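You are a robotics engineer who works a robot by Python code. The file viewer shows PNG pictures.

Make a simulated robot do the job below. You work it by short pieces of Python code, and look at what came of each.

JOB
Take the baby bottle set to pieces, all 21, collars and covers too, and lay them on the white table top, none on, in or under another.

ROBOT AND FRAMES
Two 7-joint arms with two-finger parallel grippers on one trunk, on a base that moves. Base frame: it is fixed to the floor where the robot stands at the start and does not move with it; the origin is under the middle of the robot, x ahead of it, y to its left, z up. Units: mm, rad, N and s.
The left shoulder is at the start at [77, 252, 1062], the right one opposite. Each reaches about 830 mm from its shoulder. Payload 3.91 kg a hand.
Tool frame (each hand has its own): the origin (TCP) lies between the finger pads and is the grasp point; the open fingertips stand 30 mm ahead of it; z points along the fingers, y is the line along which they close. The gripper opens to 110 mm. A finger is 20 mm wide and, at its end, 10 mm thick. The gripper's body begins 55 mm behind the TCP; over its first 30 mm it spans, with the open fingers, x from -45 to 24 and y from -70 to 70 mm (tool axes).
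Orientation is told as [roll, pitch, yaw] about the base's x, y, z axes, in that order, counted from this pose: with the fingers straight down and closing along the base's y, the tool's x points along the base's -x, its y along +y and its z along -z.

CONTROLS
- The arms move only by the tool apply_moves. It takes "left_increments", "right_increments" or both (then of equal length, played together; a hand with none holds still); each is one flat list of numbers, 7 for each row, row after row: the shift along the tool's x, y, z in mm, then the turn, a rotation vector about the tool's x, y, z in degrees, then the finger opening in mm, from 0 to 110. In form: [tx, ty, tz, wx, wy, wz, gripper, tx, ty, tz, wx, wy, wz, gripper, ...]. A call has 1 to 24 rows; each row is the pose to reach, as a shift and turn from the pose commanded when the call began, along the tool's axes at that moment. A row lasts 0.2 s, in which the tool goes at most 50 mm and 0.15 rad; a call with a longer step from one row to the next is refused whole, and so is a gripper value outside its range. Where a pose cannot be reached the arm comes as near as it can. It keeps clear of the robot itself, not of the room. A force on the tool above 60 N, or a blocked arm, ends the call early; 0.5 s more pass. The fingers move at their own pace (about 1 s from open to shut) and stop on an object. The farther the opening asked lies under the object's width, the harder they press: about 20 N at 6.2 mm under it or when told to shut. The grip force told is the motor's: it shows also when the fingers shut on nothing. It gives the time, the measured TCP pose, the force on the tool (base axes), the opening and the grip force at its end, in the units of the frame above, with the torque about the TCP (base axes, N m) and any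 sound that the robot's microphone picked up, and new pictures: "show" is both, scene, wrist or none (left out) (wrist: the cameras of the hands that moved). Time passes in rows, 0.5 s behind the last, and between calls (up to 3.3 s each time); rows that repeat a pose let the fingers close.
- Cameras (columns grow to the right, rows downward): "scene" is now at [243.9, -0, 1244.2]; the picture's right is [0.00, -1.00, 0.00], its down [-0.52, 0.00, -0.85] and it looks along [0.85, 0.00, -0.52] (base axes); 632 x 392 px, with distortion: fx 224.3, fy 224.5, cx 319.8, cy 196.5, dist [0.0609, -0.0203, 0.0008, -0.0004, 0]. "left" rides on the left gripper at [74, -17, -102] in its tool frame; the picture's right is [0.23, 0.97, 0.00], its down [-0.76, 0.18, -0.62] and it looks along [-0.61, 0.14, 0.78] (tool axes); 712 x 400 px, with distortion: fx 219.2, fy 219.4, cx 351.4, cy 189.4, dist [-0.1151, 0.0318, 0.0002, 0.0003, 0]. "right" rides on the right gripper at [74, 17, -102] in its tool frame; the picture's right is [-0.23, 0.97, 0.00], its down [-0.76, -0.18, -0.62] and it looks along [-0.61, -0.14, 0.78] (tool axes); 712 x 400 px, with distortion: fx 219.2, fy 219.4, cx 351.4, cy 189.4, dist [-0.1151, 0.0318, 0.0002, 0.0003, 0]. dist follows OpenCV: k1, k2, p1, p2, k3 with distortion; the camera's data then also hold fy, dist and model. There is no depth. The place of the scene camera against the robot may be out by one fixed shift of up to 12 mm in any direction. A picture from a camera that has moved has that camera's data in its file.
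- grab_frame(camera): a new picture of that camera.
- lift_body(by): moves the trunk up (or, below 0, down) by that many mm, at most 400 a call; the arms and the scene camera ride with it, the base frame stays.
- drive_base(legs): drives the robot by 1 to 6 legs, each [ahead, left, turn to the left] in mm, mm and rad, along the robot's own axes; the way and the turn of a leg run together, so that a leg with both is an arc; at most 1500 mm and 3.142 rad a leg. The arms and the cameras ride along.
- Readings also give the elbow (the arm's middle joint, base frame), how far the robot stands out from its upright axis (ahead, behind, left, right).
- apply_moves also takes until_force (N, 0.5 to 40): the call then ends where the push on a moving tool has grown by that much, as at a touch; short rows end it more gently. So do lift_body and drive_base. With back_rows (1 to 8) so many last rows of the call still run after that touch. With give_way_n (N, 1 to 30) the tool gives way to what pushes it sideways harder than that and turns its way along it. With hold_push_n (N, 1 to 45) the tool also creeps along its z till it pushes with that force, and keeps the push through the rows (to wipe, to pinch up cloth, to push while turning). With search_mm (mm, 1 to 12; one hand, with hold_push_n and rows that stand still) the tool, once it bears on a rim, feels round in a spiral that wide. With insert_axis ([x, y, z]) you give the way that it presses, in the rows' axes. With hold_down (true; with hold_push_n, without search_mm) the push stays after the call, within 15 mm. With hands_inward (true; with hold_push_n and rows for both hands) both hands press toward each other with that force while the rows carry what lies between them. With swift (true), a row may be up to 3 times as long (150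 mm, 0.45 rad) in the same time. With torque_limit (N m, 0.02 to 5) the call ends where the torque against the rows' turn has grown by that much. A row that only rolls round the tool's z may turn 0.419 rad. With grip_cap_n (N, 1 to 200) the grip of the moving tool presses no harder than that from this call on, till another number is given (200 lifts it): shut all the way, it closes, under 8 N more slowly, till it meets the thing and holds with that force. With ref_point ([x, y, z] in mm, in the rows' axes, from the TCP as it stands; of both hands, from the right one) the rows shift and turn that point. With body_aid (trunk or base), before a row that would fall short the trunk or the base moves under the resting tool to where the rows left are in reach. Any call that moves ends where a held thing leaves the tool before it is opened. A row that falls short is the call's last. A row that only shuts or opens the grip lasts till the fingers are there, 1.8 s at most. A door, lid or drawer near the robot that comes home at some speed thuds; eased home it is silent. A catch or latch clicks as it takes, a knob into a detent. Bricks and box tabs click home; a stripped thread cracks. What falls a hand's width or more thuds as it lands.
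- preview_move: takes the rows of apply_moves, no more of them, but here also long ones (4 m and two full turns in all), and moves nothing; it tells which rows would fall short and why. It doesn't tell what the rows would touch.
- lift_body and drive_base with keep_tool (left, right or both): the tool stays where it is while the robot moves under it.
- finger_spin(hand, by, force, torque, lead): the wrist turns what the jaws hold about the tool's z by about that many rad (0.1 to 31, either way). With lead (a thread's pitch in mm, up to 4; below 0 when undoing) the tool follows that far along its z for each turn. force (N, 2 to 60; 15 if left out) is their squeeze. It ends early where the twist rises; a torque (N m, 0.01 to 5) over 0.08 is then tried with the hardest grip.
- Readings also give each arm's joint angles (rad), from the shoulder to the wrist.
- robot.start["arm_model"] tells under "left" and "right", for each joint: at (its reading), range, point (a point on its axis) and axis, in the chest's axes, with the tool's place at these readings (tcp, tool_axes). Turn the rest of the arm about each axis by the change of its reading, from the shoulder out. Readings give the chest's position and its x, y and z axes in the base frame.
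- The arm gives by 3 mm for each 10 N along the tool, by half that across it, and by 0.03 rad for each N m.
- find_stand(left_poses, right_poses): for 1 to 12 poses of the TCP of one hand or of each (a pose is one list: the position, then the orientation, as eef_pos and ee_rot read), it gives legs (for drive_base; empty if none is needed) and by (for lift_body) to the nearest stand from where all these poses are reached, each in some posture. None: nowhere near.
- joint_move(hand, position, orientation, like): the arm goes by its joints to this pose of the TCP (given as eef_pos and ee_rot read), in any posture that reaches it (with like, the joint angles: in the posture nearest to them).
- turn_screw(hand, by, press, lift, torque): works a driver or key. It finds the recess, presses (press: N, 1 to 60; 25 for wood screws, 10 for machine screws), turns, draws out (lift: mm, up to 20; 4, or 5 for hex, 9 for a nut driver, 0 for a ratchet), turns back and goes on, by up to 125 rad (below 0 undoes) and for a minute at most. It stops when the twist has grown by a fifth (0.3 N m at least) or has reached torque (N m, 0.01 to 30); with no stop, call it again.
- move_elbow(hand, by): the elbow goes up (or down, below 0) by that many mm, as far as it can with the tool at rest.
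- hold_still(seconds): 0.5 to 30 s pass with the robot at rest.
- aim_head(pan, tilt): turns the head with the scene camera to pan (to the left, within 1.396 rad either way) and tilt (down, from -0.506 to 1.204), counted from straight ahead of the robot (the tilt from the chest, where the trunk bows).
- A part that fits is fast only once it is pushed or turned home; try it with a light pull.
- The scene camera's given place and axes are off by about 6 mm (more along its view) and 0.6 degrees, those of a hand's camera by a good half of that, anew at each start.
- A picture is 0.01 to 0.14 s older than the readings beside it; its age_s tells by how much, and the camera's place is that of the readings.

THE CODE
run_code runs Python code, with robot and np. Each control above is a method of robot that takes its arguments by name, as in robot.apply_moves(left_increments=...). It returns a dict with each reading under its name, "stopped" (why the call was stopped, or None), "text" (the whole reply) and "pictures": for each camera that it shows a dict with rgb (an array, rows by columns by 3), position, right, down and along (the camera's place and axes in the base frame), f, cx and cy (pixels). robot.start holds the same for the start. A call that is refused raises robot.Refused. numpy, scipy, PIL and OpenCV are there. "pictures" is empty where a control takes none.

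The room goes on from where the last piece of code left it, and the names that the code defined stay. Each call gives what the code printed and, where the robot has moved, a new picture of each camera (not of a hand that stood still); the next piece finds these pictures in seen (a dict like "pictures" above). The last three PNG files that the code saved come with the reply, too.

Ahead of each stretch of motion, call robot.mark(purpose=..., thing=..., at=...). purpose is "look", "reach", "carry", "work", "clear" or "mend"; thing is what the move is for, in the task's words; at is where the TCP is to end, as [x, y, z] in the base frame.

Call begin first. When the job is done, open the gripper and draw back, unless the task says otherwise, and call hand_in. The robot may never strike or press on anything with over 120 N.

Request:
begin()

```text
The code runs in /workdir/runs/start0.
time: 0.0
left_eef_pos: [343.0, 367.5, 1106.9]
left_ee_rot: [0.0, 0.0, 0.001]
left_force: [0.5, -0.5, 0.1]
left_moment: [0.02, 0.0, -0.02]
left_finger_gap: 109.9
left_gripper_force: 0.0
left_joint angles: [0.635, 2.07, 0.442, 2.093, 2.264, -1.714, 0.67]
left_elbow: [92.6, 536.2, 1234.3]
right_eef_pos: [365.2, -4.7, 1189.2]
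right_ee_rot: [0.0, 0.0, 0.0]
right_force: [-0.9, 0.5, -0.7]
right_moment: [-0.03, 0.0, -0.02]
right_finger_gap: 109.9
right_gripper_force: 0.1
right_joint angles: [2.637, 0.159, -1.148, 1.578, -1.014, 2.011, -1.487]
right_elbow: [362.6, -277.8, 1233.1]
trunk travel left (down, up): [-325.0, 189.0]
robot x, y, heading: [2.4, -3.8, -0.006]
stands out: [442.0, 311.0, 619.0, 346.0]
chest position: [59.4, 0.5, 1073.0]
chest axes: [[0.8457, 0.0, -0.5337], [0.0, 1.0, 0.0], [0.5337, 0.0, 0.8457]]
head pan, tilt: [0.0, 0.546]
at 0 s; pictures: scene, right, left
```

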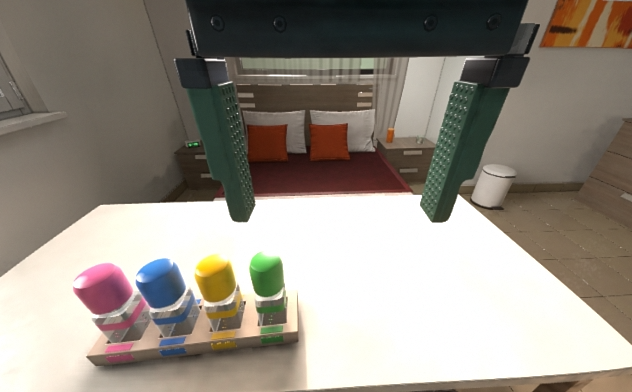

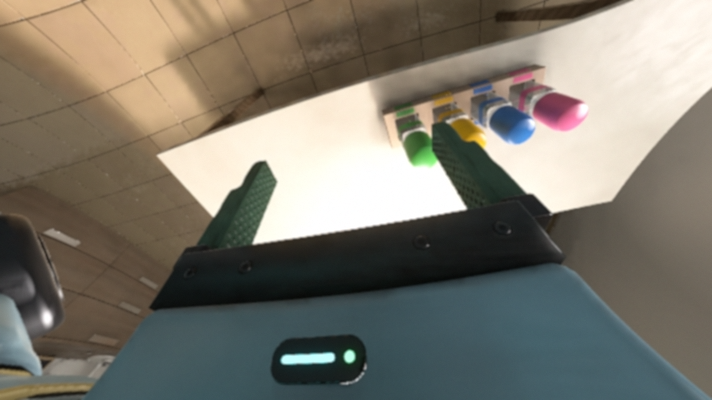

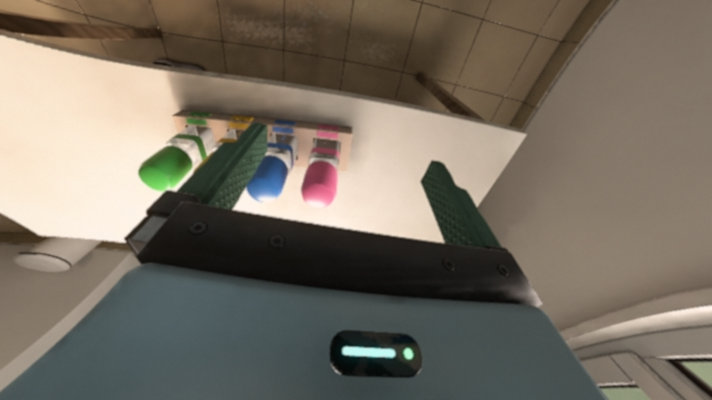

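```python
import cv2, json
from PIL import Image
print(robot.start.keys())
print(robot.start['text'])
print(robot.start['arm_model'])
P=robot.start['pictures']
for k,v in P.items():
    print(k,{a:b for a,b in v.items() if a!='rgb'})
def crop(p,x0,y0,x1,y1,s,name):
    im=p['rgb'][y0:y1,x0:x1]
    im=cv2.resize(im,None,fx=s,fy=s,interpolation=cv2.INTER_CUBIC)
    Image.fromarray(im).save(name)
crop(P['scene'],60,230,320,380,5,'a.png')
crop(P['left'],120,90,380,230,5,'b.png')
crop(P['right'],370,50,610,190,5,'c.png')
print([m for m in dir(robot) if not m.startswith('_')])
```

```text
dict_keys(['stopped', 'text', 'time', 'left_eef_pos', 'left_ee_rot', 'left_force', 'left_moment', 'left_finger_gap', 'left_gripper_force', 'left_joint angles', 'left_elbow', 'right_eef_pos', 'right_ee_rot', 'right_force', 'right_moment', 'right_finger_gap', 'right_gripper_force', 'right_joint angles', 'right_elbow', 'trunk travel left (down, up)', 'robot x, y, heading', 'stands out', 'chest position', 'chest axes', 'head pan, tilt', 'pictures', 'arm_model'])
time: 0.0
left_eef_pos: [343.0, 367.5, 1106.9]
left_ee_rot: [0.0, 0.0, 0.001]
left_force: [0.5, -0.5, 0.1]
left_moment: [0.02, 0.0, -0.02]
left_finger_gap: 109.9
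left_gripper_force: 0.0
left_joint angles: [0.635, 2.07, 0.442, 2.093, 2.264, -1.714, 0.67]
left_elbow: [92.6, 536.2, 1234.3]
right_eef_pos: [365.2, -4.7, 1189.2]
right_ee_rot: [0.0, 0.0, 0.0]
right_force: [-0.9, 0.5, -0.7]
right_moment: [-0.03, 0.0, -0.02]
right_finger_gap: 109.9
right_gripper_force: 0.1
right_joint angles: [2.637, 0.159, -1.148, 1.578, -1.014, 2.011, -1.487]
right_elbow: [362.6, -277.8, 1233.1]
trunk travel left (down, up): [-325.0, 189.0]
robot x, y, heading: [2.4, -3.8, -0.006]
stands out: [442.0, 311.0, 619.0, 346.0]
chest position: [59.4, 0.5, 1073.0]
chest axes: [[0.8457, 0.0, -0.5337], [0.0, 1.0, 0.0], [0.5337, 0.0, 0.8457]]
head pan, tilt: [0.0, 0.546]
{'left': {'at': [0.63513, 2.07014, 0.44104, 2.09195, 2.26439, -1.71409, 0.66968], 'range': [[-1.15192, 2.96706], [-0.40143, 2.56563], [-2.56563, 2.56563], [0.03491, 2.51327], [-2.86234, 2.86234], [-2.00713, 2.00713], [-3.00197, 3.00197]], 'point': [[20.0, 182.0, 0.0], [20.0, 252.0, 0.0], [-8.4, 339.7, 38.5], [-59.4, 538.0, 153.4], [-2.2, 497.4, 228.6], [119.0, 369.1, 340.3], [148.3, 369.1, 293.8]], 'axis': [[0.0, -1.0, 0.0], [0.805, 0.0, 0.5933], [0.2841, -0.8779, -0.3854], [0.8146, 0.433, -0.3859], [-0.58, 0.6143, -0.535], [-0.5249, -0.7841, -0.3313], [-0.5338, 0.0, 0.8456]], 'slides': [False, False, False, False, False, False, False], 'tcp': [220.4, 369.1, 179.7], 'tool_axes': [[-0.8456, 0.0, -0.5338], [0.0, 1.0, -0.0001], [0.5338, 0.0, -0.8456]]}, 'right': {'at': [2.63649, 0.15848, -1.14843, 1.57743, -1.01439, 2.00992, -1.4865], 'range': [[-1.15192, 2.96706], [-0.40143, 2.56563], [-2.56563, 2.56563], [0.03491, 2.51327], [-2.86234, 2.86234], [-2.00713, 2.00713], [-3.00197, 3.00197]], 'point': [[20.0, -182.0, 0.0], [20.0, -252.0, 0.0], [67.7, -267.8, 86.3], [170.4, -277.5, 297.3], [155.9, -193.4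, 354.6], [94.8, -5.1, 421.2], [124.2, -5.0, 374.7]], 'axis': [[0.0, -1.0, 0.0], [0.8751, 0.0, -0.484], [0.4779, -0.1578, 0.8641], [-0.8295, -0.4049, 0.3848], [-0.2923, 0.9017, 0.3186], [-0.8422, -0.0849, -0.5324], [0.5343, 0.0003, -0.8453]], 'slides': [False, False, False, False, False, False, False], 'tcp': [196.4, -5.0, 260.6], 'tool_axes': [[-0.8453, -0.0006, -0.5343], [-0.0007, 1.0, -0.0001], [0.5343, 0.0003, -0.8453]]}}
scene {'position': array([ 243.9,   -0. , 1244.2]), 'right': array([ 0., -1.,  0.]), 'down': array([-0.5189,  0.    , -0.8549]), 'along': array([ 0.8549,  0.    , -0.5189]), 'f': 224.3, 'cx': 319.8, 'cy': 196.5, 'fy': 224.5, 'dist': array([ 0.0609, -0.0203,  0.0008, -0.0004,  0.    ]), 'model': 'radial', 'age_s': 0.09}
right {'position': array([ 292.3,   12.5, 1290.1]), 'right': array([ 2.275e-01,  9.738e-01, -2.000e-04]), 'down': array([ 0.7609, -0.1776,  0.624 ]), 'along': array([ 0.6076, -0.1422, -0.7814]), 'f': 219.2, 'cx': 351.4, 'cy': 189.4, 'fy': 219.4, 'dist': array([-0.1151,  0.0318,  0.0002,  0.0003,  0.    ]), 'model': 'radial', 'age_s': 0.095}
left {'position': array([ 267.8,  352.4, 1208.7]), 'right': array([-2.279e-01,  9.737e-01,  2.000e-04]), 'down': array([0.7613, 0.1781, 0.6235]), 'along': array([ 0.6071,  0.1422, -0.7818]), 'f': 219.2, 'cx': 351.4, 'cy': 189.4, 'fy': 219.4, 'dist': array([-0.1151,  0.0318,  0.0002,  0.0003,  0.    ]), 'model': 'radial', 'age_s': 0.074}
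['Refused', 'start']
at 0 s; pictures: a.png, b.png, c.png
```

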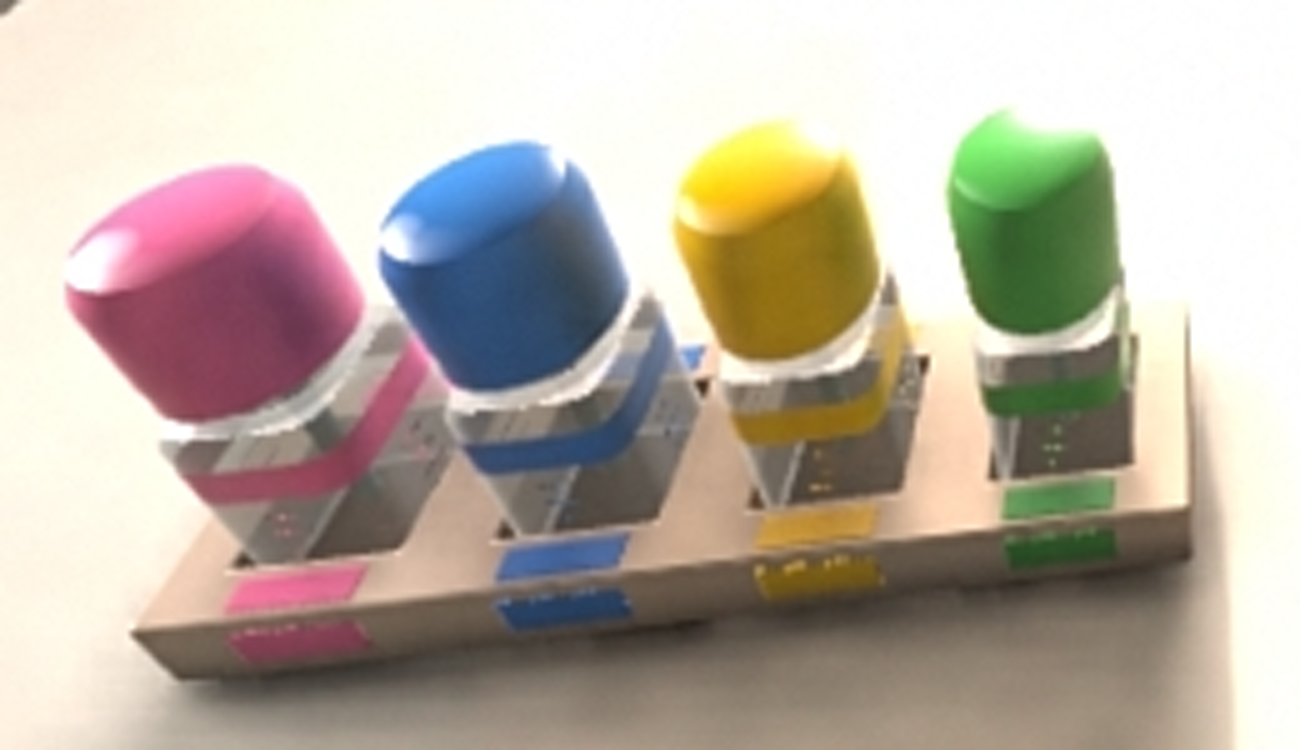

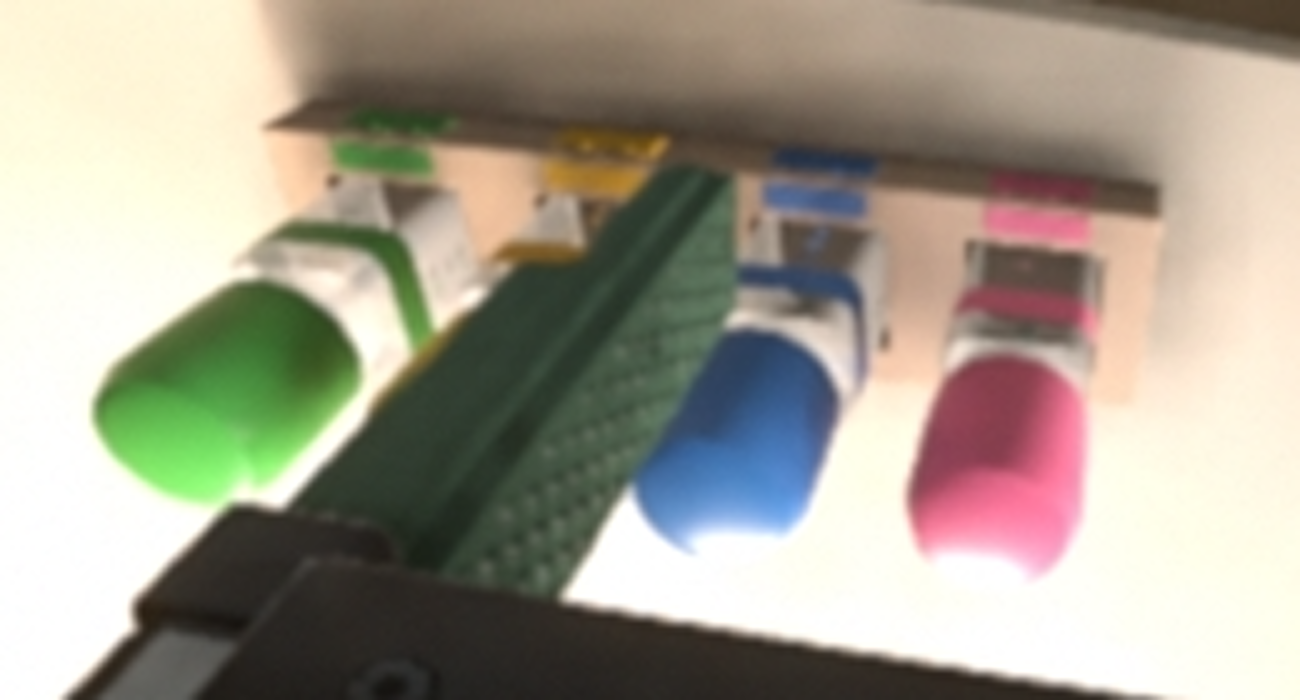

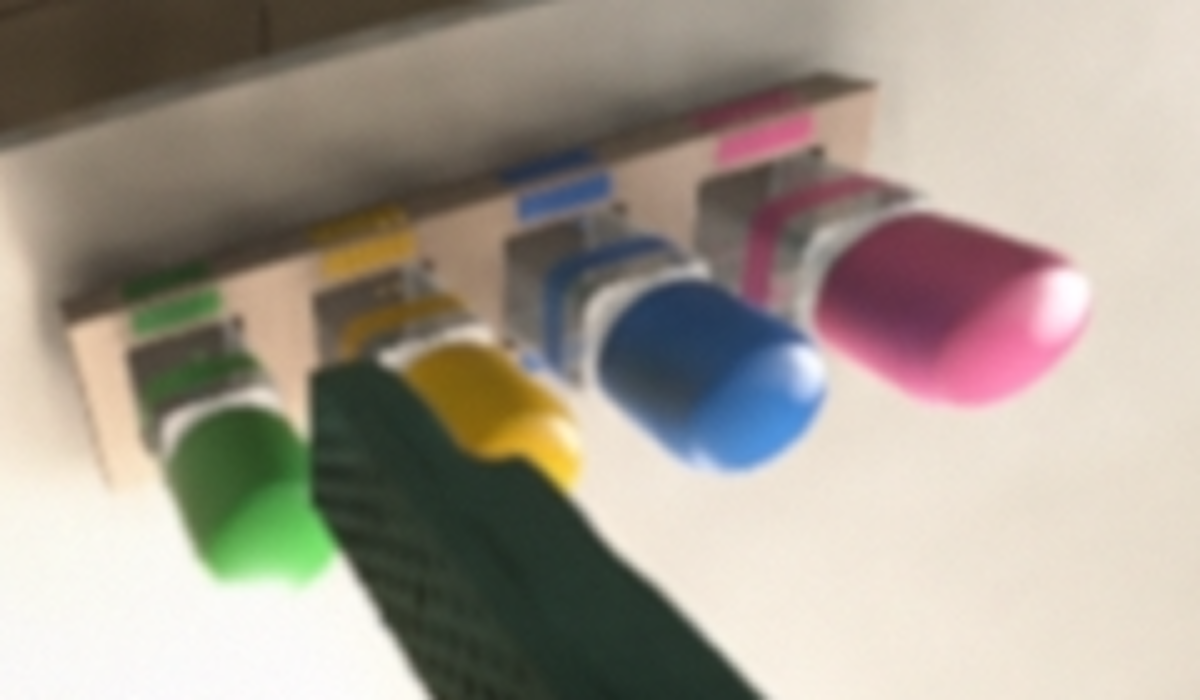

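```python
from scipy.spatial.transform import Rotation as Rot
from scipy.optimize import least_squares
np.set_printoptions(precision=2,suppress=True,linewidth=150)
def Kof(p): return np.array([[p['f'],0,p['cx']],[0,p.get('fy',p['f']),p['cy']],[0,0,1.]])
def Rof(p): return np.array([p['right'],p['down'],p['along']],float)
def ray(p,u,v):
    n=cv2.undistortPointsIter(np.array([[[u,v]]],float),Kof(p),np.array(p['dist'],float),None,None,(3,100,1e-9))[0,0]
    d=Rof(p).T@np.array([n[0],n[1],1.]); return np.array(p['position'],float),d/np.linalg.norm(d)
def proj(p,X):
    X=np.atleast_2d(np.array(X,float)); c=(X-p['position'])@Rof(p).T
    o,_=cv2.projectPoints(c,np.zeros(3),np.zeros(3),Kof(p),np.array(p['dist'],float)); return o[:,0]
def onz(p,u,v,z):
    o,d=ray(p,u,v); return o+d*(z-o[2])/d[2]
def tri(obs):
    A=np.zeros((3,3));b=np.zeros(3);R=[]
    for p,u,v in obs:
        o,d=ray(p,u,v);M=np.eye(3)-np.outer(d,d);A+=M;b+=M@o;R.append((o,M))
    X=np.linalg.solve(A,b); return X,np.array([np.linalg.norm(M@(X-o)) for o,M in R])
def uc(x0,y0,s,u,v): return (x0+(u+.5)/s-.5,y0+(v+.5)/s-.5)
S=lambda u,v:(P['scene'],*uc(60,230,5,u,v)); L=lambda u,v:(P['left'],*uc(120,90,5,u,v)); Rr=lambda u,v:(P['right'],*uc(370,50,5,u,v))
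print('FR top',tri([S(1190,507),L(265,125),Rr(68,325)]))
print('FL top',tri([S(133,632),L(1160,215),Rr(877,85)]))
print('BR top',tri([S(1188,305),Rr(113,490)]))
print('FR bot',tri([S(1190,555),L(310,100),Rr(62,300)]))
print('FL bot',tri([S(180,680),L(1160,187),Rr(825,72)]))
print('green top',tri([S(1030,155),L(170,435),Rr(265,535)]))
print('blue top',tri([S(475,200),L(720,500),Rr(750,410)]))
print('pink top',tri([S(170,225),L(990,530),Rr(1015,335)]))
print('table corner near right',tri([(P['scene'],631,371),(P['right'],158,154)]))
print('table far left',tri([(P['scene'],101,205),(P['right'],613,201)]))
for z in (815,):
    print(onz(P['left'],526,133,z),onz(P['scene'],101,205,z),onz(P['scene'],460,194,z),onz(P['right'],158,154,z))
```

```text
FR top (array([475.66,  42.07, 810.05]), array([2.22, 0.54, 1.72]))
FL top (array([441.44, 393.  , 808.5 ]), array([2.14, 0.7 , 1.68]))
BR top (array([558.83,  50.48, 814.07]), array([1.46, 1.46]))
FR bot (array([474.09,  43.07, 782.15]), array([1.59, 0.66, 2.  ]))
FL bot (array([441.86, 393.37, 776.02]), array([1.33, 0.85, 2.15]))
green top (array([513.88,  92.25, 950.98]), array([2.17, 0.58, 1.73]))
blue top (array([501.13, 267.05, 948.3 ]), array([1.61, 0.41, 1.83]))
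pink top (array([489.23, 350.81, 952.74]), array([1.94, 0.86, 2.48]))
table corner near right (array([ 428.78, -542.89,  796.75]), array([15.75, 15.75]))
table far left (array([920.25, 761.61, 800.  ]), array([1.85, 1.85]))
[350.48 735.38 815.  ] [897.17 733.26 815.  ] [ 969.24 -516.78  815.  ] [ 428.36 -545.66  815.  ]
at 0 s; pictures: none, as the robot has not moved
```

```python
robot.mark(purpose="look",thing="baby bottle set",at=[365.2,-4.7,1189.2])
r=robot.aim_head(pan=0.3,tilt=0.9)
print(r['text'])
H1=r['pictures']['scene']
print({a:b for a,b in H1.items() if a!='rgb'})
print(proj(H1,[[514,92,950],[489,351,950],[475,42,780],[441,393,780]]))
crop(H1,130,130,400,310,5,'a.png')
```

```text
time: 1.0
left_eef_pos: [343.0, 367.5, 1106.9]
left_ee_rot: [0.0, 0.0, 0.001]
left_force: [-0.8, 0.2, -0.2]
left_moment: [0.0, -0.02, -0.02]
left_finger_gap: 109.9
left_gripper_force: 0.1
left_joint angles: [0.635, 2.07, 0.442, 2.093, 2.264, -1.714, 0.67]
left_elbow: [92.6, 536.2, 1234.3]
right_eef_pos: [365.3, -4.7, 1189.2]
right_ee_rot: [0.0, 0.0, 0.0]
right_force: [0.6, 0.1, 0.4]
right_moment: [-0.03, 0.01, -0.03]
right_finger_gap: 109.9
right_gripper_force: 0.1
right_joint angles: [2.637, 0.159, -1.148, 1.578, -1.014, 2.011, -1.487]
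right_elbow: [362.6, -277.8, 1233.1]
trunk travel left (down, up): [-325.0, 189.0]
robot x, y, heading: [2.4, -3.8, -0.006]
stands out: [442.0, 311.0, 619.0, 346.0]
chest position: [59.4, 0.5, 1073.0]
chest axes: [[0.8457, 0.0, -0.5337], [0.0, 1.0, 0.0], [0.5337, 0.0, 0.8457]]
head pan, tilt: [0.047, 0.604]
cut short: leg 1
{'position': array([ 241.5,    4.9, 1238.1]), 'right': array([ 0.05, -1.  ,  0.  ]), 'down': array([-0.57, -0.03, -0.82]), 'along': array([ 0.82,  0.04, -0.57]), 'f': 224.3, 'cx': 319.8, 'cy': 196.5, 'fy': 224.5, 'dist': array([ 0.06, -0.02,  0.  , -0.  ,  0.  ]), 'model': 'radial', 'age_s': 0.098}
[[277.14 242.65]
 [115.66 249.95]
 [306.74 318.99]
 [118.34 331.6 ]]
at 1 s; pictures: scene, a.png
```

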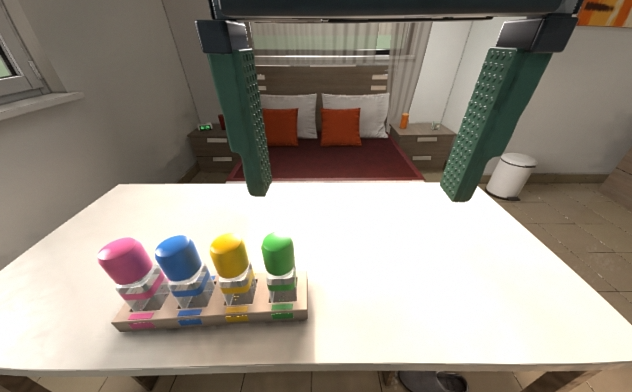

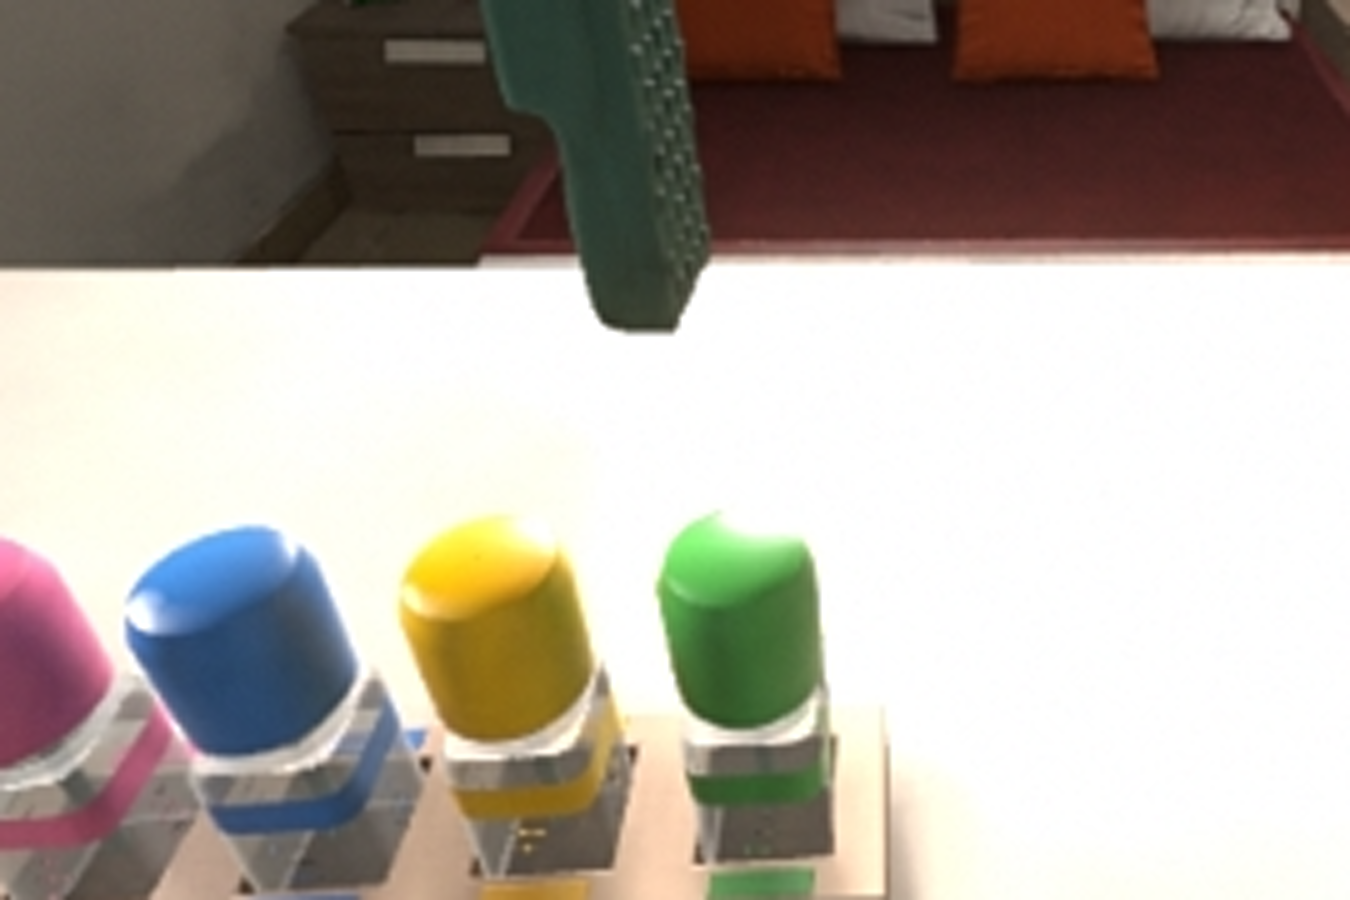

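```python
print('edge',[onz(H1,u,v,780) for u,v in [(5,368),(300,367),(620,366)]])
def overlay(p,curves,box,s,name,cols=None):
    x0,y0,x1,y1=box
    im=cv2.resize(p['rgb'][y0:y1,x0:x1],None,fx=s,fy=s,interpolation=cv2.INTER_CUBIC).copy()
    for i,c in enumerate(curves):
        q=proj(p,c); q=(q-[x0,y0]+.5)*s-.5
        col=cols[i] if cols else (255,0,0)
        if len(q)==1: cv2.circle(im,tuple(int(a) for a in np.round(q[0])),3,col,-1)
        else: cv2.polylines(im,[np.round(q*16).astype(np.int32)],False,col,1,cv2.LINE_AA,4)
    Image.fromarray(im).save(name)
def circ(x,y,z,r,n=60):
    t=np.linspace(0,2*np.pi,n+1); return np.c_[x+r*np.cos(t),y+r*np.sin(t),np.full(n+1,z)]
def sq(x,y,z,a,b,yaw):
    c,s=np.cos(yaw),np.sin(yaw); pts=np.array([[-a,-b],[a,-b],[a,b],[-a,b],[-a,-b]],float)
    out=[]
    for i in range(4):
        for t in np.linspace(0,1,10): out.append(pts[i]*(1-t)+pts[i+1]*t)
    out=np.array(out); return np.c_[x+out[:,0]*c-out[:,1]*s,y+out[:,0]*s+out[:,1]*c,np.full(len(out),z)]
yawR=0.097; ax=np.array([-np.sin(yawR),np.cos(yawR)]); nr=np.array([np.cos(yawR),np.sin(yawR)])
B=[np.array([515,92.])+ax*86.5*i for i in range(4)]
def model(B):
    cs=[]
    for b in B:
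        cs+= [circ(*b,945,26),circ(*b,895,28),sq(*b,810,28,28,yawR),sq(*b,878,26,26,yawR)]
    m=(B[0]+B[3])/2
    cs+=[sq(*m,810,45,176,yawR),sq(*m,780,45,176,yawR)]
    return cs
overlay(P['scene'],model(B),(60,230,320,380),5,'a.png')
overlay(P['left'],model(B),(120,90,380,230),5,'b.png')
overlay(P['right'],model(B),(370,50,610,190),5,'c.png')
```

```text
edge [array([373.  , 541.32, 780.  ]), array([396.9 ,  45.74, 780.  ]), array([ 426.27, -494.5 ,  780.  ])]
at 1 s; pictures: a.png, b.png, c.png
```

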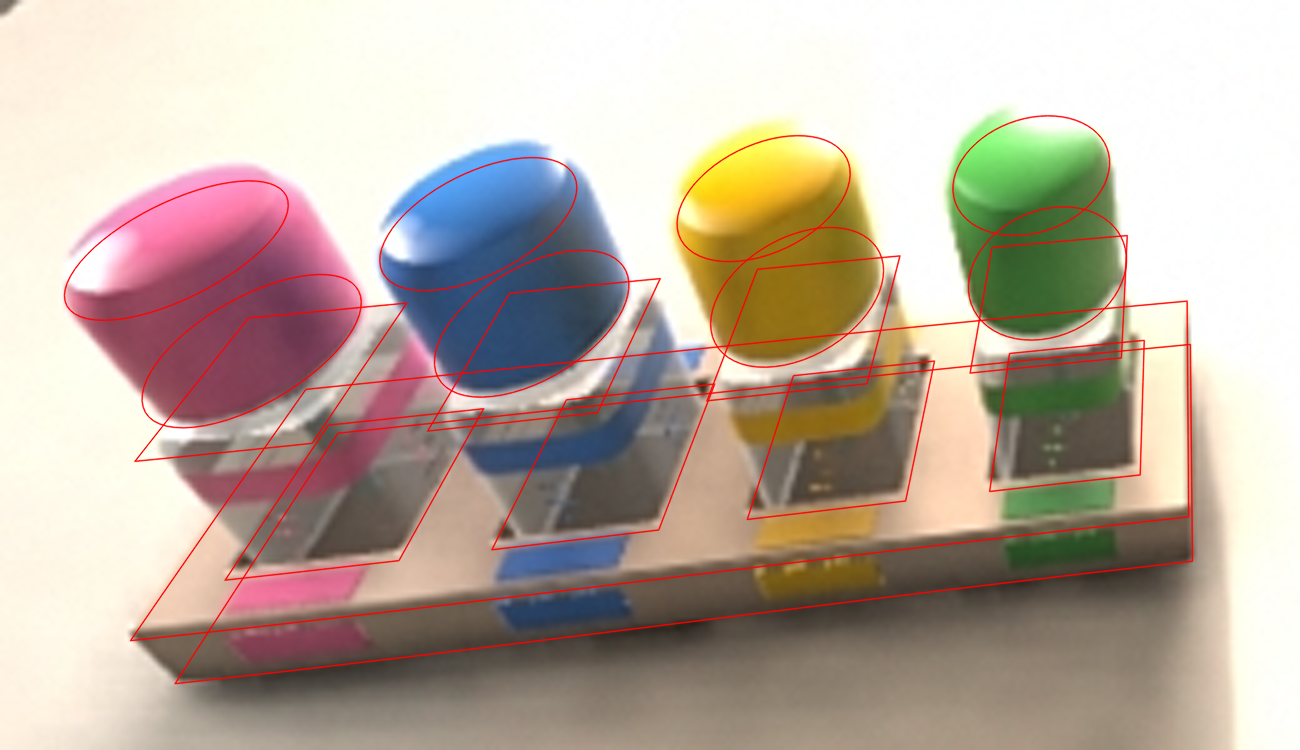

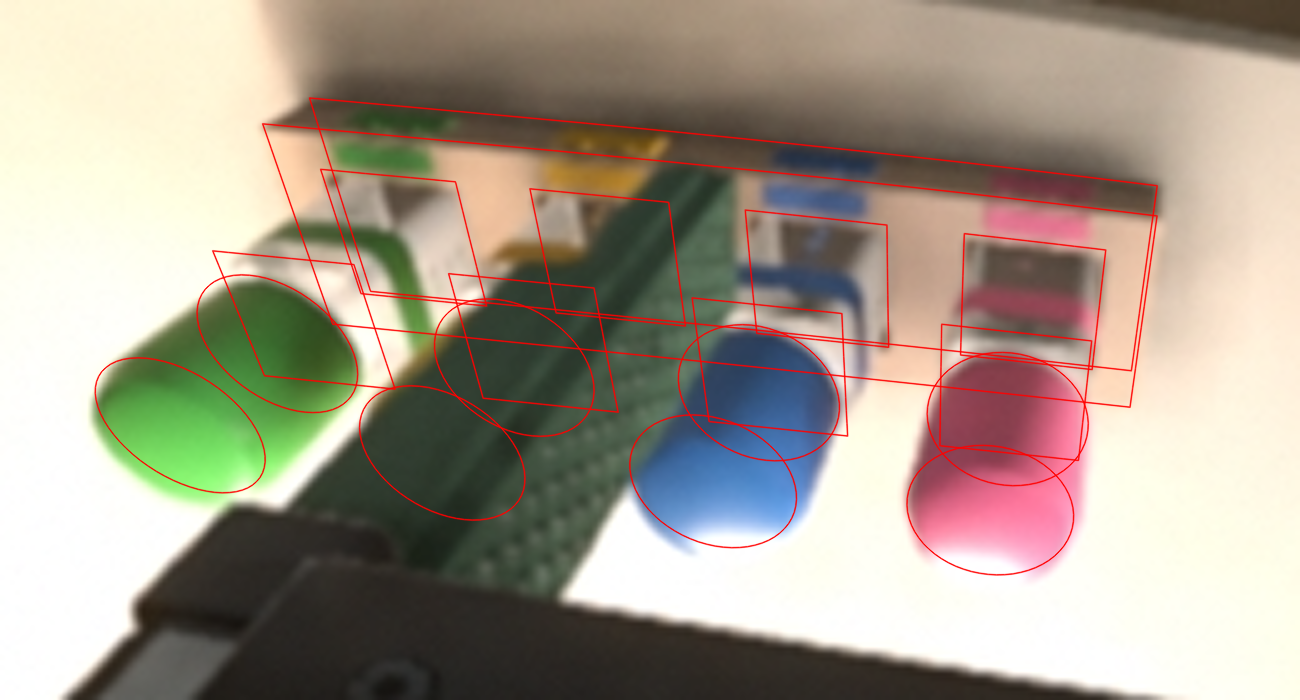

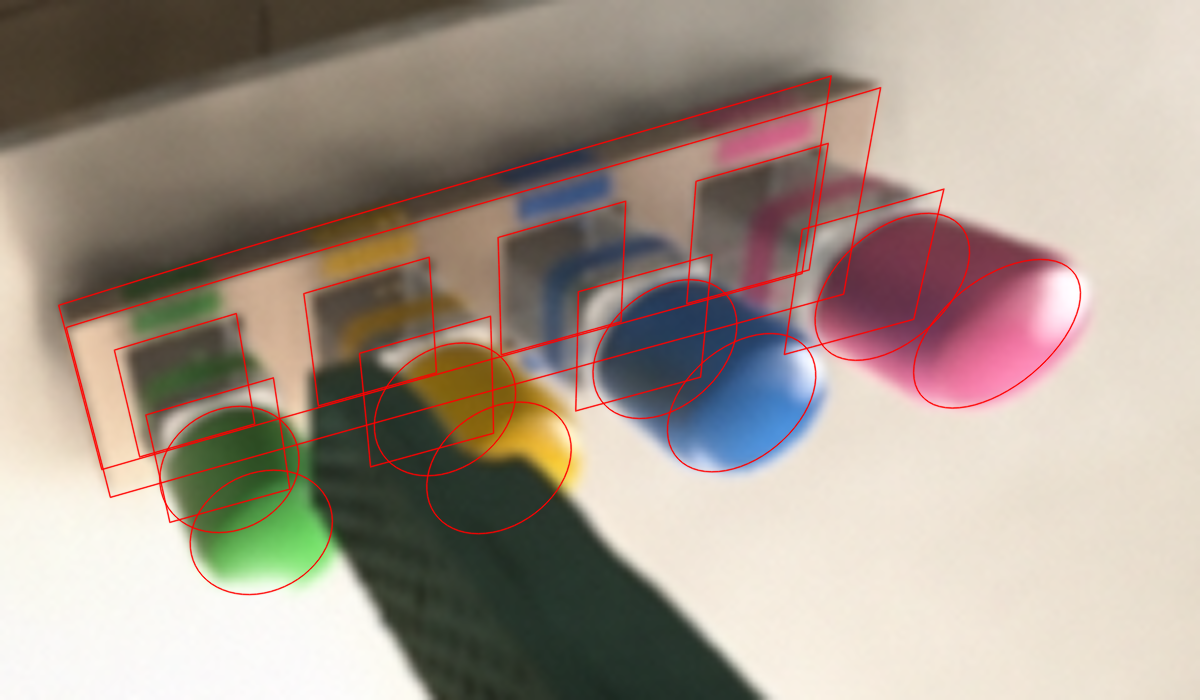

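```python
R0=np.diag([-1.,1,-1])
def Rrpy(rpy): return Rot.from_euler('xyz',rpy).as_matrix()@R0
def rpy_of(R): return Rot.from_matrix(R@R0.T).as_euler('xyz')
def Rdown(yaw): return Rrpy([0,0,yaw])
def Rside(yaw,pitch=0.0):
    # fingers along heading yaw, pitched down by pitch, camera on top
    z=np.array([np.cos(yaw)*np.cos(pitch),np.sin(yaw)*np.cos(pitch),-np.sin(pitch)])
    x=np.array([np.cos(yaw)*np.sin(pitch),np.sin(yaw)*np.sin(pitch),np.cos(pitch)])
    return np.c_[x,np.cross(z,x),z]
last=r
CMD={}
def sync(h,r=None,grip=None):
    r=r or last
    g=CMD[h]['g'] if h in CMD and grip is None else (grip if grip is not None else 110.)
    CMD[h]={'p':np.array(r[h+'_eef_pos'],float),'R':Rrpy(r[h+'_ee_rot']),'g':g}
sync('left');sync('right')
AM=robot.start['arm_model']
def fk(h,q,rr=None,allp=False):
    rr=rr or last; m=AM[h]; T=np.eye(4); pts=[]
    for i in range(7):
        a=np.array(m['axis'][i]);a=a/np.linalg.norm(a);p=np.array(m['point'][i])
        pts.append(T[:3,:3]@p+T[:3,3])
        Ri=Rot.from_rotvec(a*(q[i]-m['at'][i])).as_matrix();Ti=np.eye(4);Ti[:3,:3]=Ri;Ti[:3,3]=p-Ri@p;T=T@Ti
    C=np.array(rr['chest axes']).T;c=np.array(rr['chest position'])
    p=C@(T[:3,:3]@np.array(m['tcp'])+T[:3,3])+c; R=C@T[:3,:3]@np.array(m['tool_axes']).T
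    if allp: return p,R,np.array([C@x+c for x in pts])
    return p,R
print(fk('left',last['left_joint angles'],allp=True))
def ik(h,p,R,q0,w=0.02):
    lo,hi=np.array(AM[h]['range']).T
    def f(q):
        pp,RR=fk(h,q); return np.r_[(pp-p)/10,Rot.from_matrix(RR@R.T).as_rotvec()*30,w*(q-q0)]
    s=least_squares(f,np.clip(q0,lo+1e-3,hi-1e-3),bounds=(lo,hi)); return s.x,np.linalg.norm(s.fun[:6])
def rows_for(h,poses):
    c=CMD[h];out=[]
    for p,R,g in poses:
        out+=list(c['R'].T@(np.array(p)-c['p']))+list(np.degrees(Rot.from_matrix(c['R'].T@R).as_rotvec()))+[float(g)]
    return [float(x) for x in out]
rng=np.random.default_rng(0)
tp=np.r_[B[0]-15*nr,848]
lo,hi=np.array(AM['left']['range']).T
for i in range(10):
    q,e=ik('left',tp,Rside(yawR),rng.uniform(lo,hi)*0.7)
    if e<.1: print(q,fk('left',q,allp=True)[2][3])
pv=robot.preview_move(left_increments=rows_for('left',[([330,250,1000],Rrpy([0,-0.7,-1.2]),70),(np.r_[B[0]-110*nr,860],Rside(yawR),70),(tp,Rside(yawR),70)]))
print(pv['text'])
```

```text
(array([ 341.59,  369.39, 1107.32]), array([[-1.,  0.,  0.],
       [ 0.,  1.,  0.],
       [-0.,  0., -1.]]), array([[  76.31,  182.5 , 1062.33],
       [  76.31,  252.5 , 1062.33],
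       [  72.85,  340.21, 1110.03],
       [  91.05,  538.51, 1234.41],
       [ 179.49,  497.79, 1267.49],
       [ 341.44,  369.27, 1297.26],
       [ 341.43,  369.3 , 1242.3 ]]))
[ 0.81  0.31 -0.97  2.12  2.13  1.25  1.14] [173.41 331.47 752.53]
[ 0.33 -0.28 -0.44  2.12 -1.07 -0.53 -2.52] [ 29.52 149.65 747.89]
[ 0.56  0.08 -0.7   2.12  2.05  0.93  0.94] [ 98.16 261.44 729.04]
[ 0.57  0.1  -0.71  2.12 -1.09 -0.95 -2.19] [101.36 265.12 729.39]
[ 0.39 -0.16 -0.51  2.12 -1.1  -0.65 -2.4 ] [ 45.94 184.39 736.63]
[ 0.43 -0.1  -0.56  2.12 -1.11 -0.72 -2.35] [ 57.71 205.08 732.11]
[ 0.96  0.39 -1.12  2.12 -0.95 -1.39 -1.9 ] [209.99 354.11 773.46]
[ 0.89  0.36 -1.05  2.12 -0.98 -1.33 -1.95] [193.09 344.45 763.09]
left hand would fall short: row 1, 2, 3 (row 1: joint 4 at its end (1 is at the shoulder); short by 14.0 mm and 0.122 rad; another posture of the arm reaches the last pose; with body_aid the robot looks for a place from which the rows are in reach)
at 1 s; pictures: scene
```

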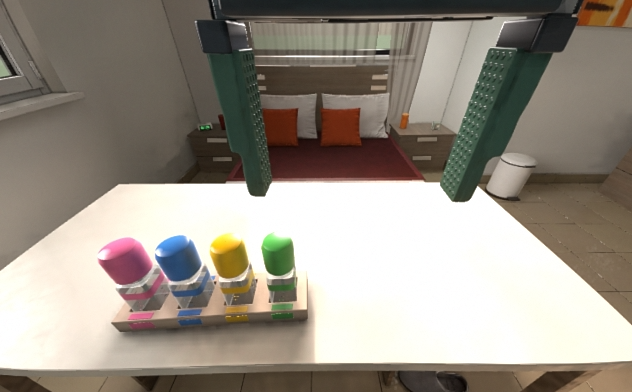

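```python
q0=np.array(last['left_joint angles'])
for tp in [np.r_[B[0]-110*nr,870],np.r_[B[0]-130*nr,900]]:
  for ql in ([0.56,0.3,-0.8,2.2,2.05,1.0,0.94],[0.5,0.6,-1.0,2.2,2.1,1.3,1.3]):
    q1,e=ik('left',tp,Rside(yawR),np.array(ql)); print('goal',q1,e)
    for t in np.linspace(0,1,9):
        p,R,pts=fk('left',q0*(1-t)+q1*t,allp=True)
        print('  ',p,'tip',p+30*R[:,2],'z',R[:,2],'x',R[:,0],'elb',pts[3])
```

```text
goal [ 0.44  0.17 -0.93  2.35  1.88  1.13  0.93] 6.583200611126031e-06
   [ 341.59  369.39 1107.32] tip [ 341.61  369.41 1077.32] z [ 0.  0. -1.] x [-1.  0. -0.] elb [  91.05  538.51 1234.41]
   [ 389.79  347.92 1033.03] tip [ 393.6   336.33 1005.62] z [ 0.13 -0.39 -0.91] x [-0.99 -0.12 -0.09] elb [ 100.67  571.86 1157.46]
   [427.85 311.39 973.84] tip [435.95 291.11 953.27] z [ 0.27 -0.68 -0.69] x [-0.95 -0.3  -0.08] elb [ 105.87  585.1  1074.07]
   [454.93 268.05 930.67] tip [467.79 243.51 919.19] z [ 0.43 -0.82 -0.38] x [-0.88 -0.48  0.04] elb [106.15 577.27 989.78]
   [470.37 224.2  901.72] tip [488.25 200.24 899.23] z [ 0.6  -0.8  -0.08] x [-0.76 -0.6   0.25] elb [101.61 548.89 910.19]
   [473.61 183.55 883.74] tip [496.29 164.38 887.99] z [ 0.76 -0.64  0.14] x [-0.61 -0.61  0.5 ] elb [ 92.85 501.85 840.55]
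   [464.08 147.1  873.46] tip [490.77 135.4  880.6 ] z [ 0.89 -0.39  0.24] x [-0.42 -0.51  0.75] elb [ 80.97 439.33 785.36]
   [441.38 113.73 868.85] tip [470.63 110.1  874.41] z [ 0.98 -0.12  0.19] x [-0.21 -0.29  0.93] elb [ 67.39 365.49 748.02]
   [405.52  81.35 870.  ] tip [435.38  84.25 870.  ] z [ 1.   0.1 -0. ] x [ 0. -0.  1.] elb [ 53.74 285.15 730.57]
goal [ 0.65  0.3  -1.1   2.35  1.94  1.37  1.03] 1.1162256482614922e-05
   [ 341.59  369.39 1107.32] tip [ 341.61  369.41 1077.32] z [ 0.  0. -1.] x [-1.  0. -0.] elb [  91.05  538.51 1234.41]
   [ 393.18  346.61 1038.45] tip [ 397.83  334.87 1011.24] z [ 0.16 -0.39 -0.91] x [-0.98 -0.15 -0.1 ] elb [  97.99  570.48 1162.57]
   [436.48 311.18 986.53] tip [446.11 290.95 966.58] z [ 0.32 -0.67 -0.66] x [-0.93 -0.35 -0.1 ] elb [ 104.6   584.64 1084.96]
   [469.03 271.17 949.75] tip [483.72 247.2  939.28] z [ 0.49 -0.8  -0.35] x [-0.85 -0.53  0.03] elb [ 110.51  580.07 1006.09]
   [488.57 231.42 923.98] tip [508.11 208.7  922.59] z [ 0.65 -0.76 -0.05] x [-0.73 -0.64  0.25] elb [115.37 557.04 930.57]
   [493.17 193.53 904.85] tip [517.01 176.05 909.92] z [ 0.79 -0.58  0.17] x [-0.57 -0.63  0.52] elb [118.85 517.07 862.75]
   [481.33 156.74 889.45] tip [508.57 146.65 896.95] z [ 0.91 -0.34  0.25] x [-0.4  -0.5   0.77] elb [120.67 462.67 806.41]
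   [452.14 119.52 877.27] tip [481.51 116.85 882.82] z [ 0.98 -0.09  0.18] x [-0.2  -0.28  0.94] elb [120.63 397.25 764.47]
   [405.52  81.35 870.  ] tip [435.38  84.25 870.  ] z [1.  0.1 0. ] x [ 0. -0.  1.] elb [118.63 324.73 738.86]
goal [ 0.43  0.13 -0.98  2.44  1.87  1.17  0.82] 9.525820062288408e-06
   [ 341.59  369.39 1107.32] tip [ 341.61  369.41 1077.32] z [ 0.  0. -1.] x [-1.  0. -0.] elb [  91.05  538.51 1234.41]
   [ 387.75  345.35 1028.8 ] tip [ 391.33  333.64 1001.41] z [ 0.12 -0.39 -0.91] x [-0.99 -0.1  -0.09] elb [ 100.96  572.36 1155.69]
   [422.09 303.47 967.76] tip [429.72 282.86 947.34] z [ 0.25 -0.69 -0.68] x [-0.96 -0.27 -0.09] elb [ 106.01  585.19 1070.37]
   [444.57 253.74 926.77] tip [456.78 228.64 915.76] z [ 0.41 -0.84 -0.37] x [-0.9  -0.44  0.01] elb [105.7  576.06 984.35]
   [455.59 204.94 904.25] tip [472.74 180.38 902.67] z [ 0.57 -0.82 -0.05] x [-0.8  -0.57  0.21] elb [100.17 545.56 903.65]
   [455.46 162.99 895.46] tip [477.53 143.42 900.96] z [ 0.74 -0.65  0.18] x [-0.65 -0.6   0.47] elb [ 90.17 495.86 833.81]
   [444.1  129.8  894.45] tip [470.4  118.06 902.85] z [ 0.88 -0.39  0.28] x [-0.46 -0.51  0.73] elb [ 76.97 430.45 779.54]
   [420.99 103.39 896.44] tip [450.11  99.96 902.82] z [ 0.97 -0.11  0.21] x [-0.24 -0.3   0.92] elb [ 62.23 353.89 744.27]
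   [385.61  79.41 900.  ] tip [415.47  82.31 900.  ] z [1.  0.1 0. ] x [ 0. -0.  1.] elb [ 47.79 271.36 729.96]
goal [ 0.64  0.25 -1.13  2.44  1.92  1.41  0.9 ] 1.615478024929749e-05
   [ 341.59  369.39 1107.32] tip [ 341.61  369.41 1077.32] z [ 0.  0. -1.] x [-1.  0. -0.] elb [  91.05  538.51 1234.41]
   [ 391.46  343.94 1034.86] tip [ 395.96  332.07 1007.68] z [ 0.15 -0.4  -0.91] x [-0.99 -0.13 -0.11] elb [  98.31  571.09 1160.55]
   [431.52 303.17 981.81] tip [440.79 282.57 962.07] z [ 0.31 -0.69 -0.66] x [-0.94 -0.31 -0.12] elb [ 104.98  584.87 1080.71]
   [459.89 256.95 947.87] tip [474.03 232.42 937.98] z [ 0.47 -0.82 -0.33] x [-0.87 -0.5  -0.01] elb [110.68 578.91 999.79]
   [475.12 212.67 928.88] tip [494.02 189.37 928.58] z [ 0.63 -0.78 -0.01] x [-0.76 -0.62  0.21] elb [115.04 553.59 922.77]
   [476.12 173.97 918.81] tip [499.37 156.17 925.35] z [ 0.77 -0.59  0.22] x [-0.62 -0.63  0.48] elb [117.77 510.64 854.29]
   [461.99 140.7  912.06] tip [488.82 130.69 921.01] z [ 0.89 -0.33  0.3 ] x [-0.44 -0.51  0.74] elb [118.63 452.93 798.37]
   [431.96 110.12 905.6 ] tip [461.16 107.76 912.07] z [ 0.97 -0.08  0.22] x [-0.23 -0.29  0.93] elb [117.52 384.2  758.03]
   [385.61  79.41 900.  ] tip [415.47  82.31 900.  ] z [1.  0.1 0. ] x [ 0. -0.  1.] elb [114.41 308.76 735.19]
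at 1 s; pictures: none, as the robot has not moved
```

```python
def slerp(Ra,Rb,t): return Ra@Rot.from_rotvec(t*Rot.from_matrix(Ra.T@Rb).as_rotvec()).as_matrix()
def W(p=None,R=None,g=None,v=42.,b=25.,w=0.14): return dict(p=p,R=R,g=g,v=v,b=b,w=w)
def dense(h,wps):
    c=CMD[h]; N=[dict(p=c['p'],R=c['R'],g=c['g'],v=1,b=0,w=1)]
    for w in wps:
        w=dict(w)
        for k in 'pRg':
            if w[k] is None: w[k]=N[-1][k]
        w['p']=np.array(w['p'],float); N.append(w)
    def at(i,t):
        a,b=N[i],N[i+1]; return (a['p']*(1-t)+b['p']*t,slerp(a['R'],b['R'],t),a['g']*(1-t)+b['g']*t,b['v'],b['w'])
    n=len(N)-1; Ls=[max(np.linalg.norm(N[i+1]['p']-N[i]['p']),1e-6) for i in range(n)]
    t0=[0]+[min(.5,N[i]['b']/Ls[i]) for i in range(1,n)]
    t1=[1-min(.5,N[i+1]['b']/Ls[i]) for i in range(n-1)]+[1]
    D=[]
    for i in range(n):
        for t in np.linspace(t0[i],t1[i],40): D.append(at(i,t))
        if i<n-1:
            A=at(i,t1[i]);M=at(i,1);C=at(i+1,t0[i+1])
            for t in np.linspace(0,1,30):
                p=(1-t)**2*A[0]+2*t*(1-t)*M[0]+t*t*C[0]
                R=slerp(slerp(A[1],M[1],t),slerp(M[1],C[1],t),t)
                D.append((p,R,A[2]*(1-t)+C[2]*t,A[3]*(1-t)+C[3]*t,A[4]*(1-t)+C[4]*t))
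    s=[0]
    for a,b in zip(D[:-1],D[1:]):
        s.append(s[-1]+max(np.linalg.norm(b[0]-a[0])/b[3],Rot.from_matrix(a[1].T@b[1]).magnitude()/b[4],1e-7))
    return D,np.array(s)
def sample(D,s,n):
    w=np.ones(n)
    if n>=3: w[0]=w[-1]=0.5
    u=np.cumsum(w)/w.sum()*s[-1]; out=[]
    for x in u:
        i=min(max(np.searchsorted(s,x)-1,0),len(s)-2); t=np.clip((x-s[i])/(s[i+1]-s[i]),0,1)
        a,b=D[i],D[i+1]; out.append((a[0]*(1-t)+b[0]*t,slerp(a[1],b[1],t),a[2]*(1-t)+b[2]*t))
    return out
def plan(left=None,right=None,hold=0):
    DD={h:dense(h,w) for h,w in (('left',left),('right',right)) if w}
    c=max(d[1][-1] for d in DD.values()); n=int(np.ceil(c)); n=max(1,n+1 if n>=2 else n)
    out={h:sample(*d,n) for h,d in DD.items()}
    for h in out: out[h]+=[out[h][-1]]*hold
    return out
def brief(r,hs=('left','right')):
    for h in hs:
        print(h,'p',r[h+'_eef_pos'],'rot',r[h+'_ee_rot'],'F',r[h+'_force'],'M',r[h+'_moment'],'gap',r[h+'_finger_gap'],'gf',r[h+'_gripper_force'],'q',r[h+'_joint angles'])
    known=('time','left_','right_','trunk','robot x','stands','chest','head')
    ex=[l for l in r['text'].split('\n') if not l.startswith(known)]
    print('t',r['time'],'stopped',r['stopped'],ex,'chest',r['chest position'])
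def prev(pl):
    n=len(next(iter(pl.values()))); idx=np.unique(np.round(np.linspace(0,n-1,min(n,24))).astype(int))
    r=robot.preview_move(**{h+'_increments':rows_for(h,[v[i] for i in idx]) for h,v in pl.items()}); print(n,'rows:',r['text']); return r
def run(pl,quiet=False,**kw):
    global last
    n=len(next(iter(pl.values()))); k=int(np.ceil(n/24)); m=int(np.ceil(n/k))
    for j in range(k):
        ch={h:v[j*m:(j+1)*m] for h,v in pl.items()}
        r=robot.apply_moves(**{h+'_increments':rows_for(h,v) for h,v in ch.items()},**kw); last=r
        bad=r['stopped'] or 'short' in r['text']
        for h,v in ch.items():
            if bad: sync(h,r,grip=v[-1][2])
            else: CMD[h]={'p':np.array(v[-1][0]),'R':v[-1][1],'g':v[-1][2]}
        if bad: break
    if not quiet or bad: brief(r,tuple(pl))
    return r
def go(left=None,right=None,hold=0,**kw): return run(plan(left,right,hold),**kw)
Rmid=Rot.from_rotvec(np.array([-1,0,1])/np.sqrt(2)*np.pi/2).as_matrix()@Rdown(0)
print(Rmid)
Rmid2=Rot.from_rotvec(-np.array([-1,0,1])/np.sqrt(2)*np.pi/2).as_matrix()@Rdown(0)
print(Rmid2)
Rm=Rmid if Rmid[1,2]<0 else Rmid2
pl=plan(left=[W([395,200,1010],Rm,90,b=150,w=.146),W(np.r_[B[0]-110*nr,870],Rside(yawR),70,w=.146)],
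        right=[W([500,40,1130],Rdown(yawR),90,b=80),W(np.r_[B[0],1030],Rdown(yawR),76)])
prev(pl)
for a,b in list(zip(pl['left'],pl['right']))[::2]: print(a[0],a[1][:,2],a[1][:,0],b[0])
```

```text
[[-0.5  -0.71  0.5 ]
 [-0.71  0.   -0.71]
 [ 0.5  -0.71 -0.5 ]]
[[-0.5   0.71  0.5 ]
 [ 0.71  0.    0.71]
 [ 0.5   0.71 -0.5 ]]
23 rows: left hand would fall short: row 11, 12, 13, 14, 15, 16, 17, 18, 19, 20, 21, 22, 23 (row 11: joint 4 at its end (1 is at the shoulder); short by 12.0 mm and 0.105 rad; another posture of the arm reaches the last pose; with body_aid the robot looks for a place from which the rows are in reach)
[ 345.42  359.72 1102.4 ] [ 0.   -0.05 -1.  ] [-1.   -0.05  0.  ] [ 370.44   -3.   1186.94]
[ 355.08  328.58 1084.39] [ 0.03 -0.25 -0.97] [-0.97 -0.25  0.03] [ 390.98    3.82 1177.91]
[ 364.75  297.45 1066.37] [ 0.1  -0.43 -0.9 ] [-0.9  -0.43  0.1 ] [ 411.53   10.64 1168.88]
[ 374.18  266.62 1048.15] [ 0.21 -0.57 -0.79] [-0.79 -0.58  0.21] [ 432.08   17.46 1159.85]
[ 382.26  237.52 1028.73] [ 0.34 -0.67 -0.66] [-0.66 -0.67  0.34] [ 452.07   24.66 1149.93]
[ 388.88  210.29 1008.03] [ 0.49 -0.7  -0.52] [-0.52 -0.71  0.47] [ 470.48   32.76 1137.9 ]
[394.09 184.88 986.07] [ 0.64 -0.68 -0.37] [-0.37 -0.69  0.62] [ 486.45   41.84 1123.36]
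[397.91 161.27 962.87] [ 0.77 -0.59 -0.24] [-0.24 -0.62  0.75] [ 498.74   51.87 1106.15]
[400.37 139.39 938.49] [ 0.88 -0.45 -0.13] [-0.13 -0.5   0.86] [ 506.21   62.49 1086.68]
[402.24 118.29 913.59] [ 0.96 -0.27 -0.05] [-0.05 -0.34  0.94] [ 509.58   73.23 1066.1 ]
[404.11  97.18 888.68] [ 1.   -0.06 -0.  ] [-0.   -0.15  0.99] [ 512.68   83.95 1045.47]
[405.52  81.35 870.  ] [ 1.   0.1 -0. ] [0. 0. 1.] [ 515.   92. 1030.]
at 1 s; pictures: scene
```

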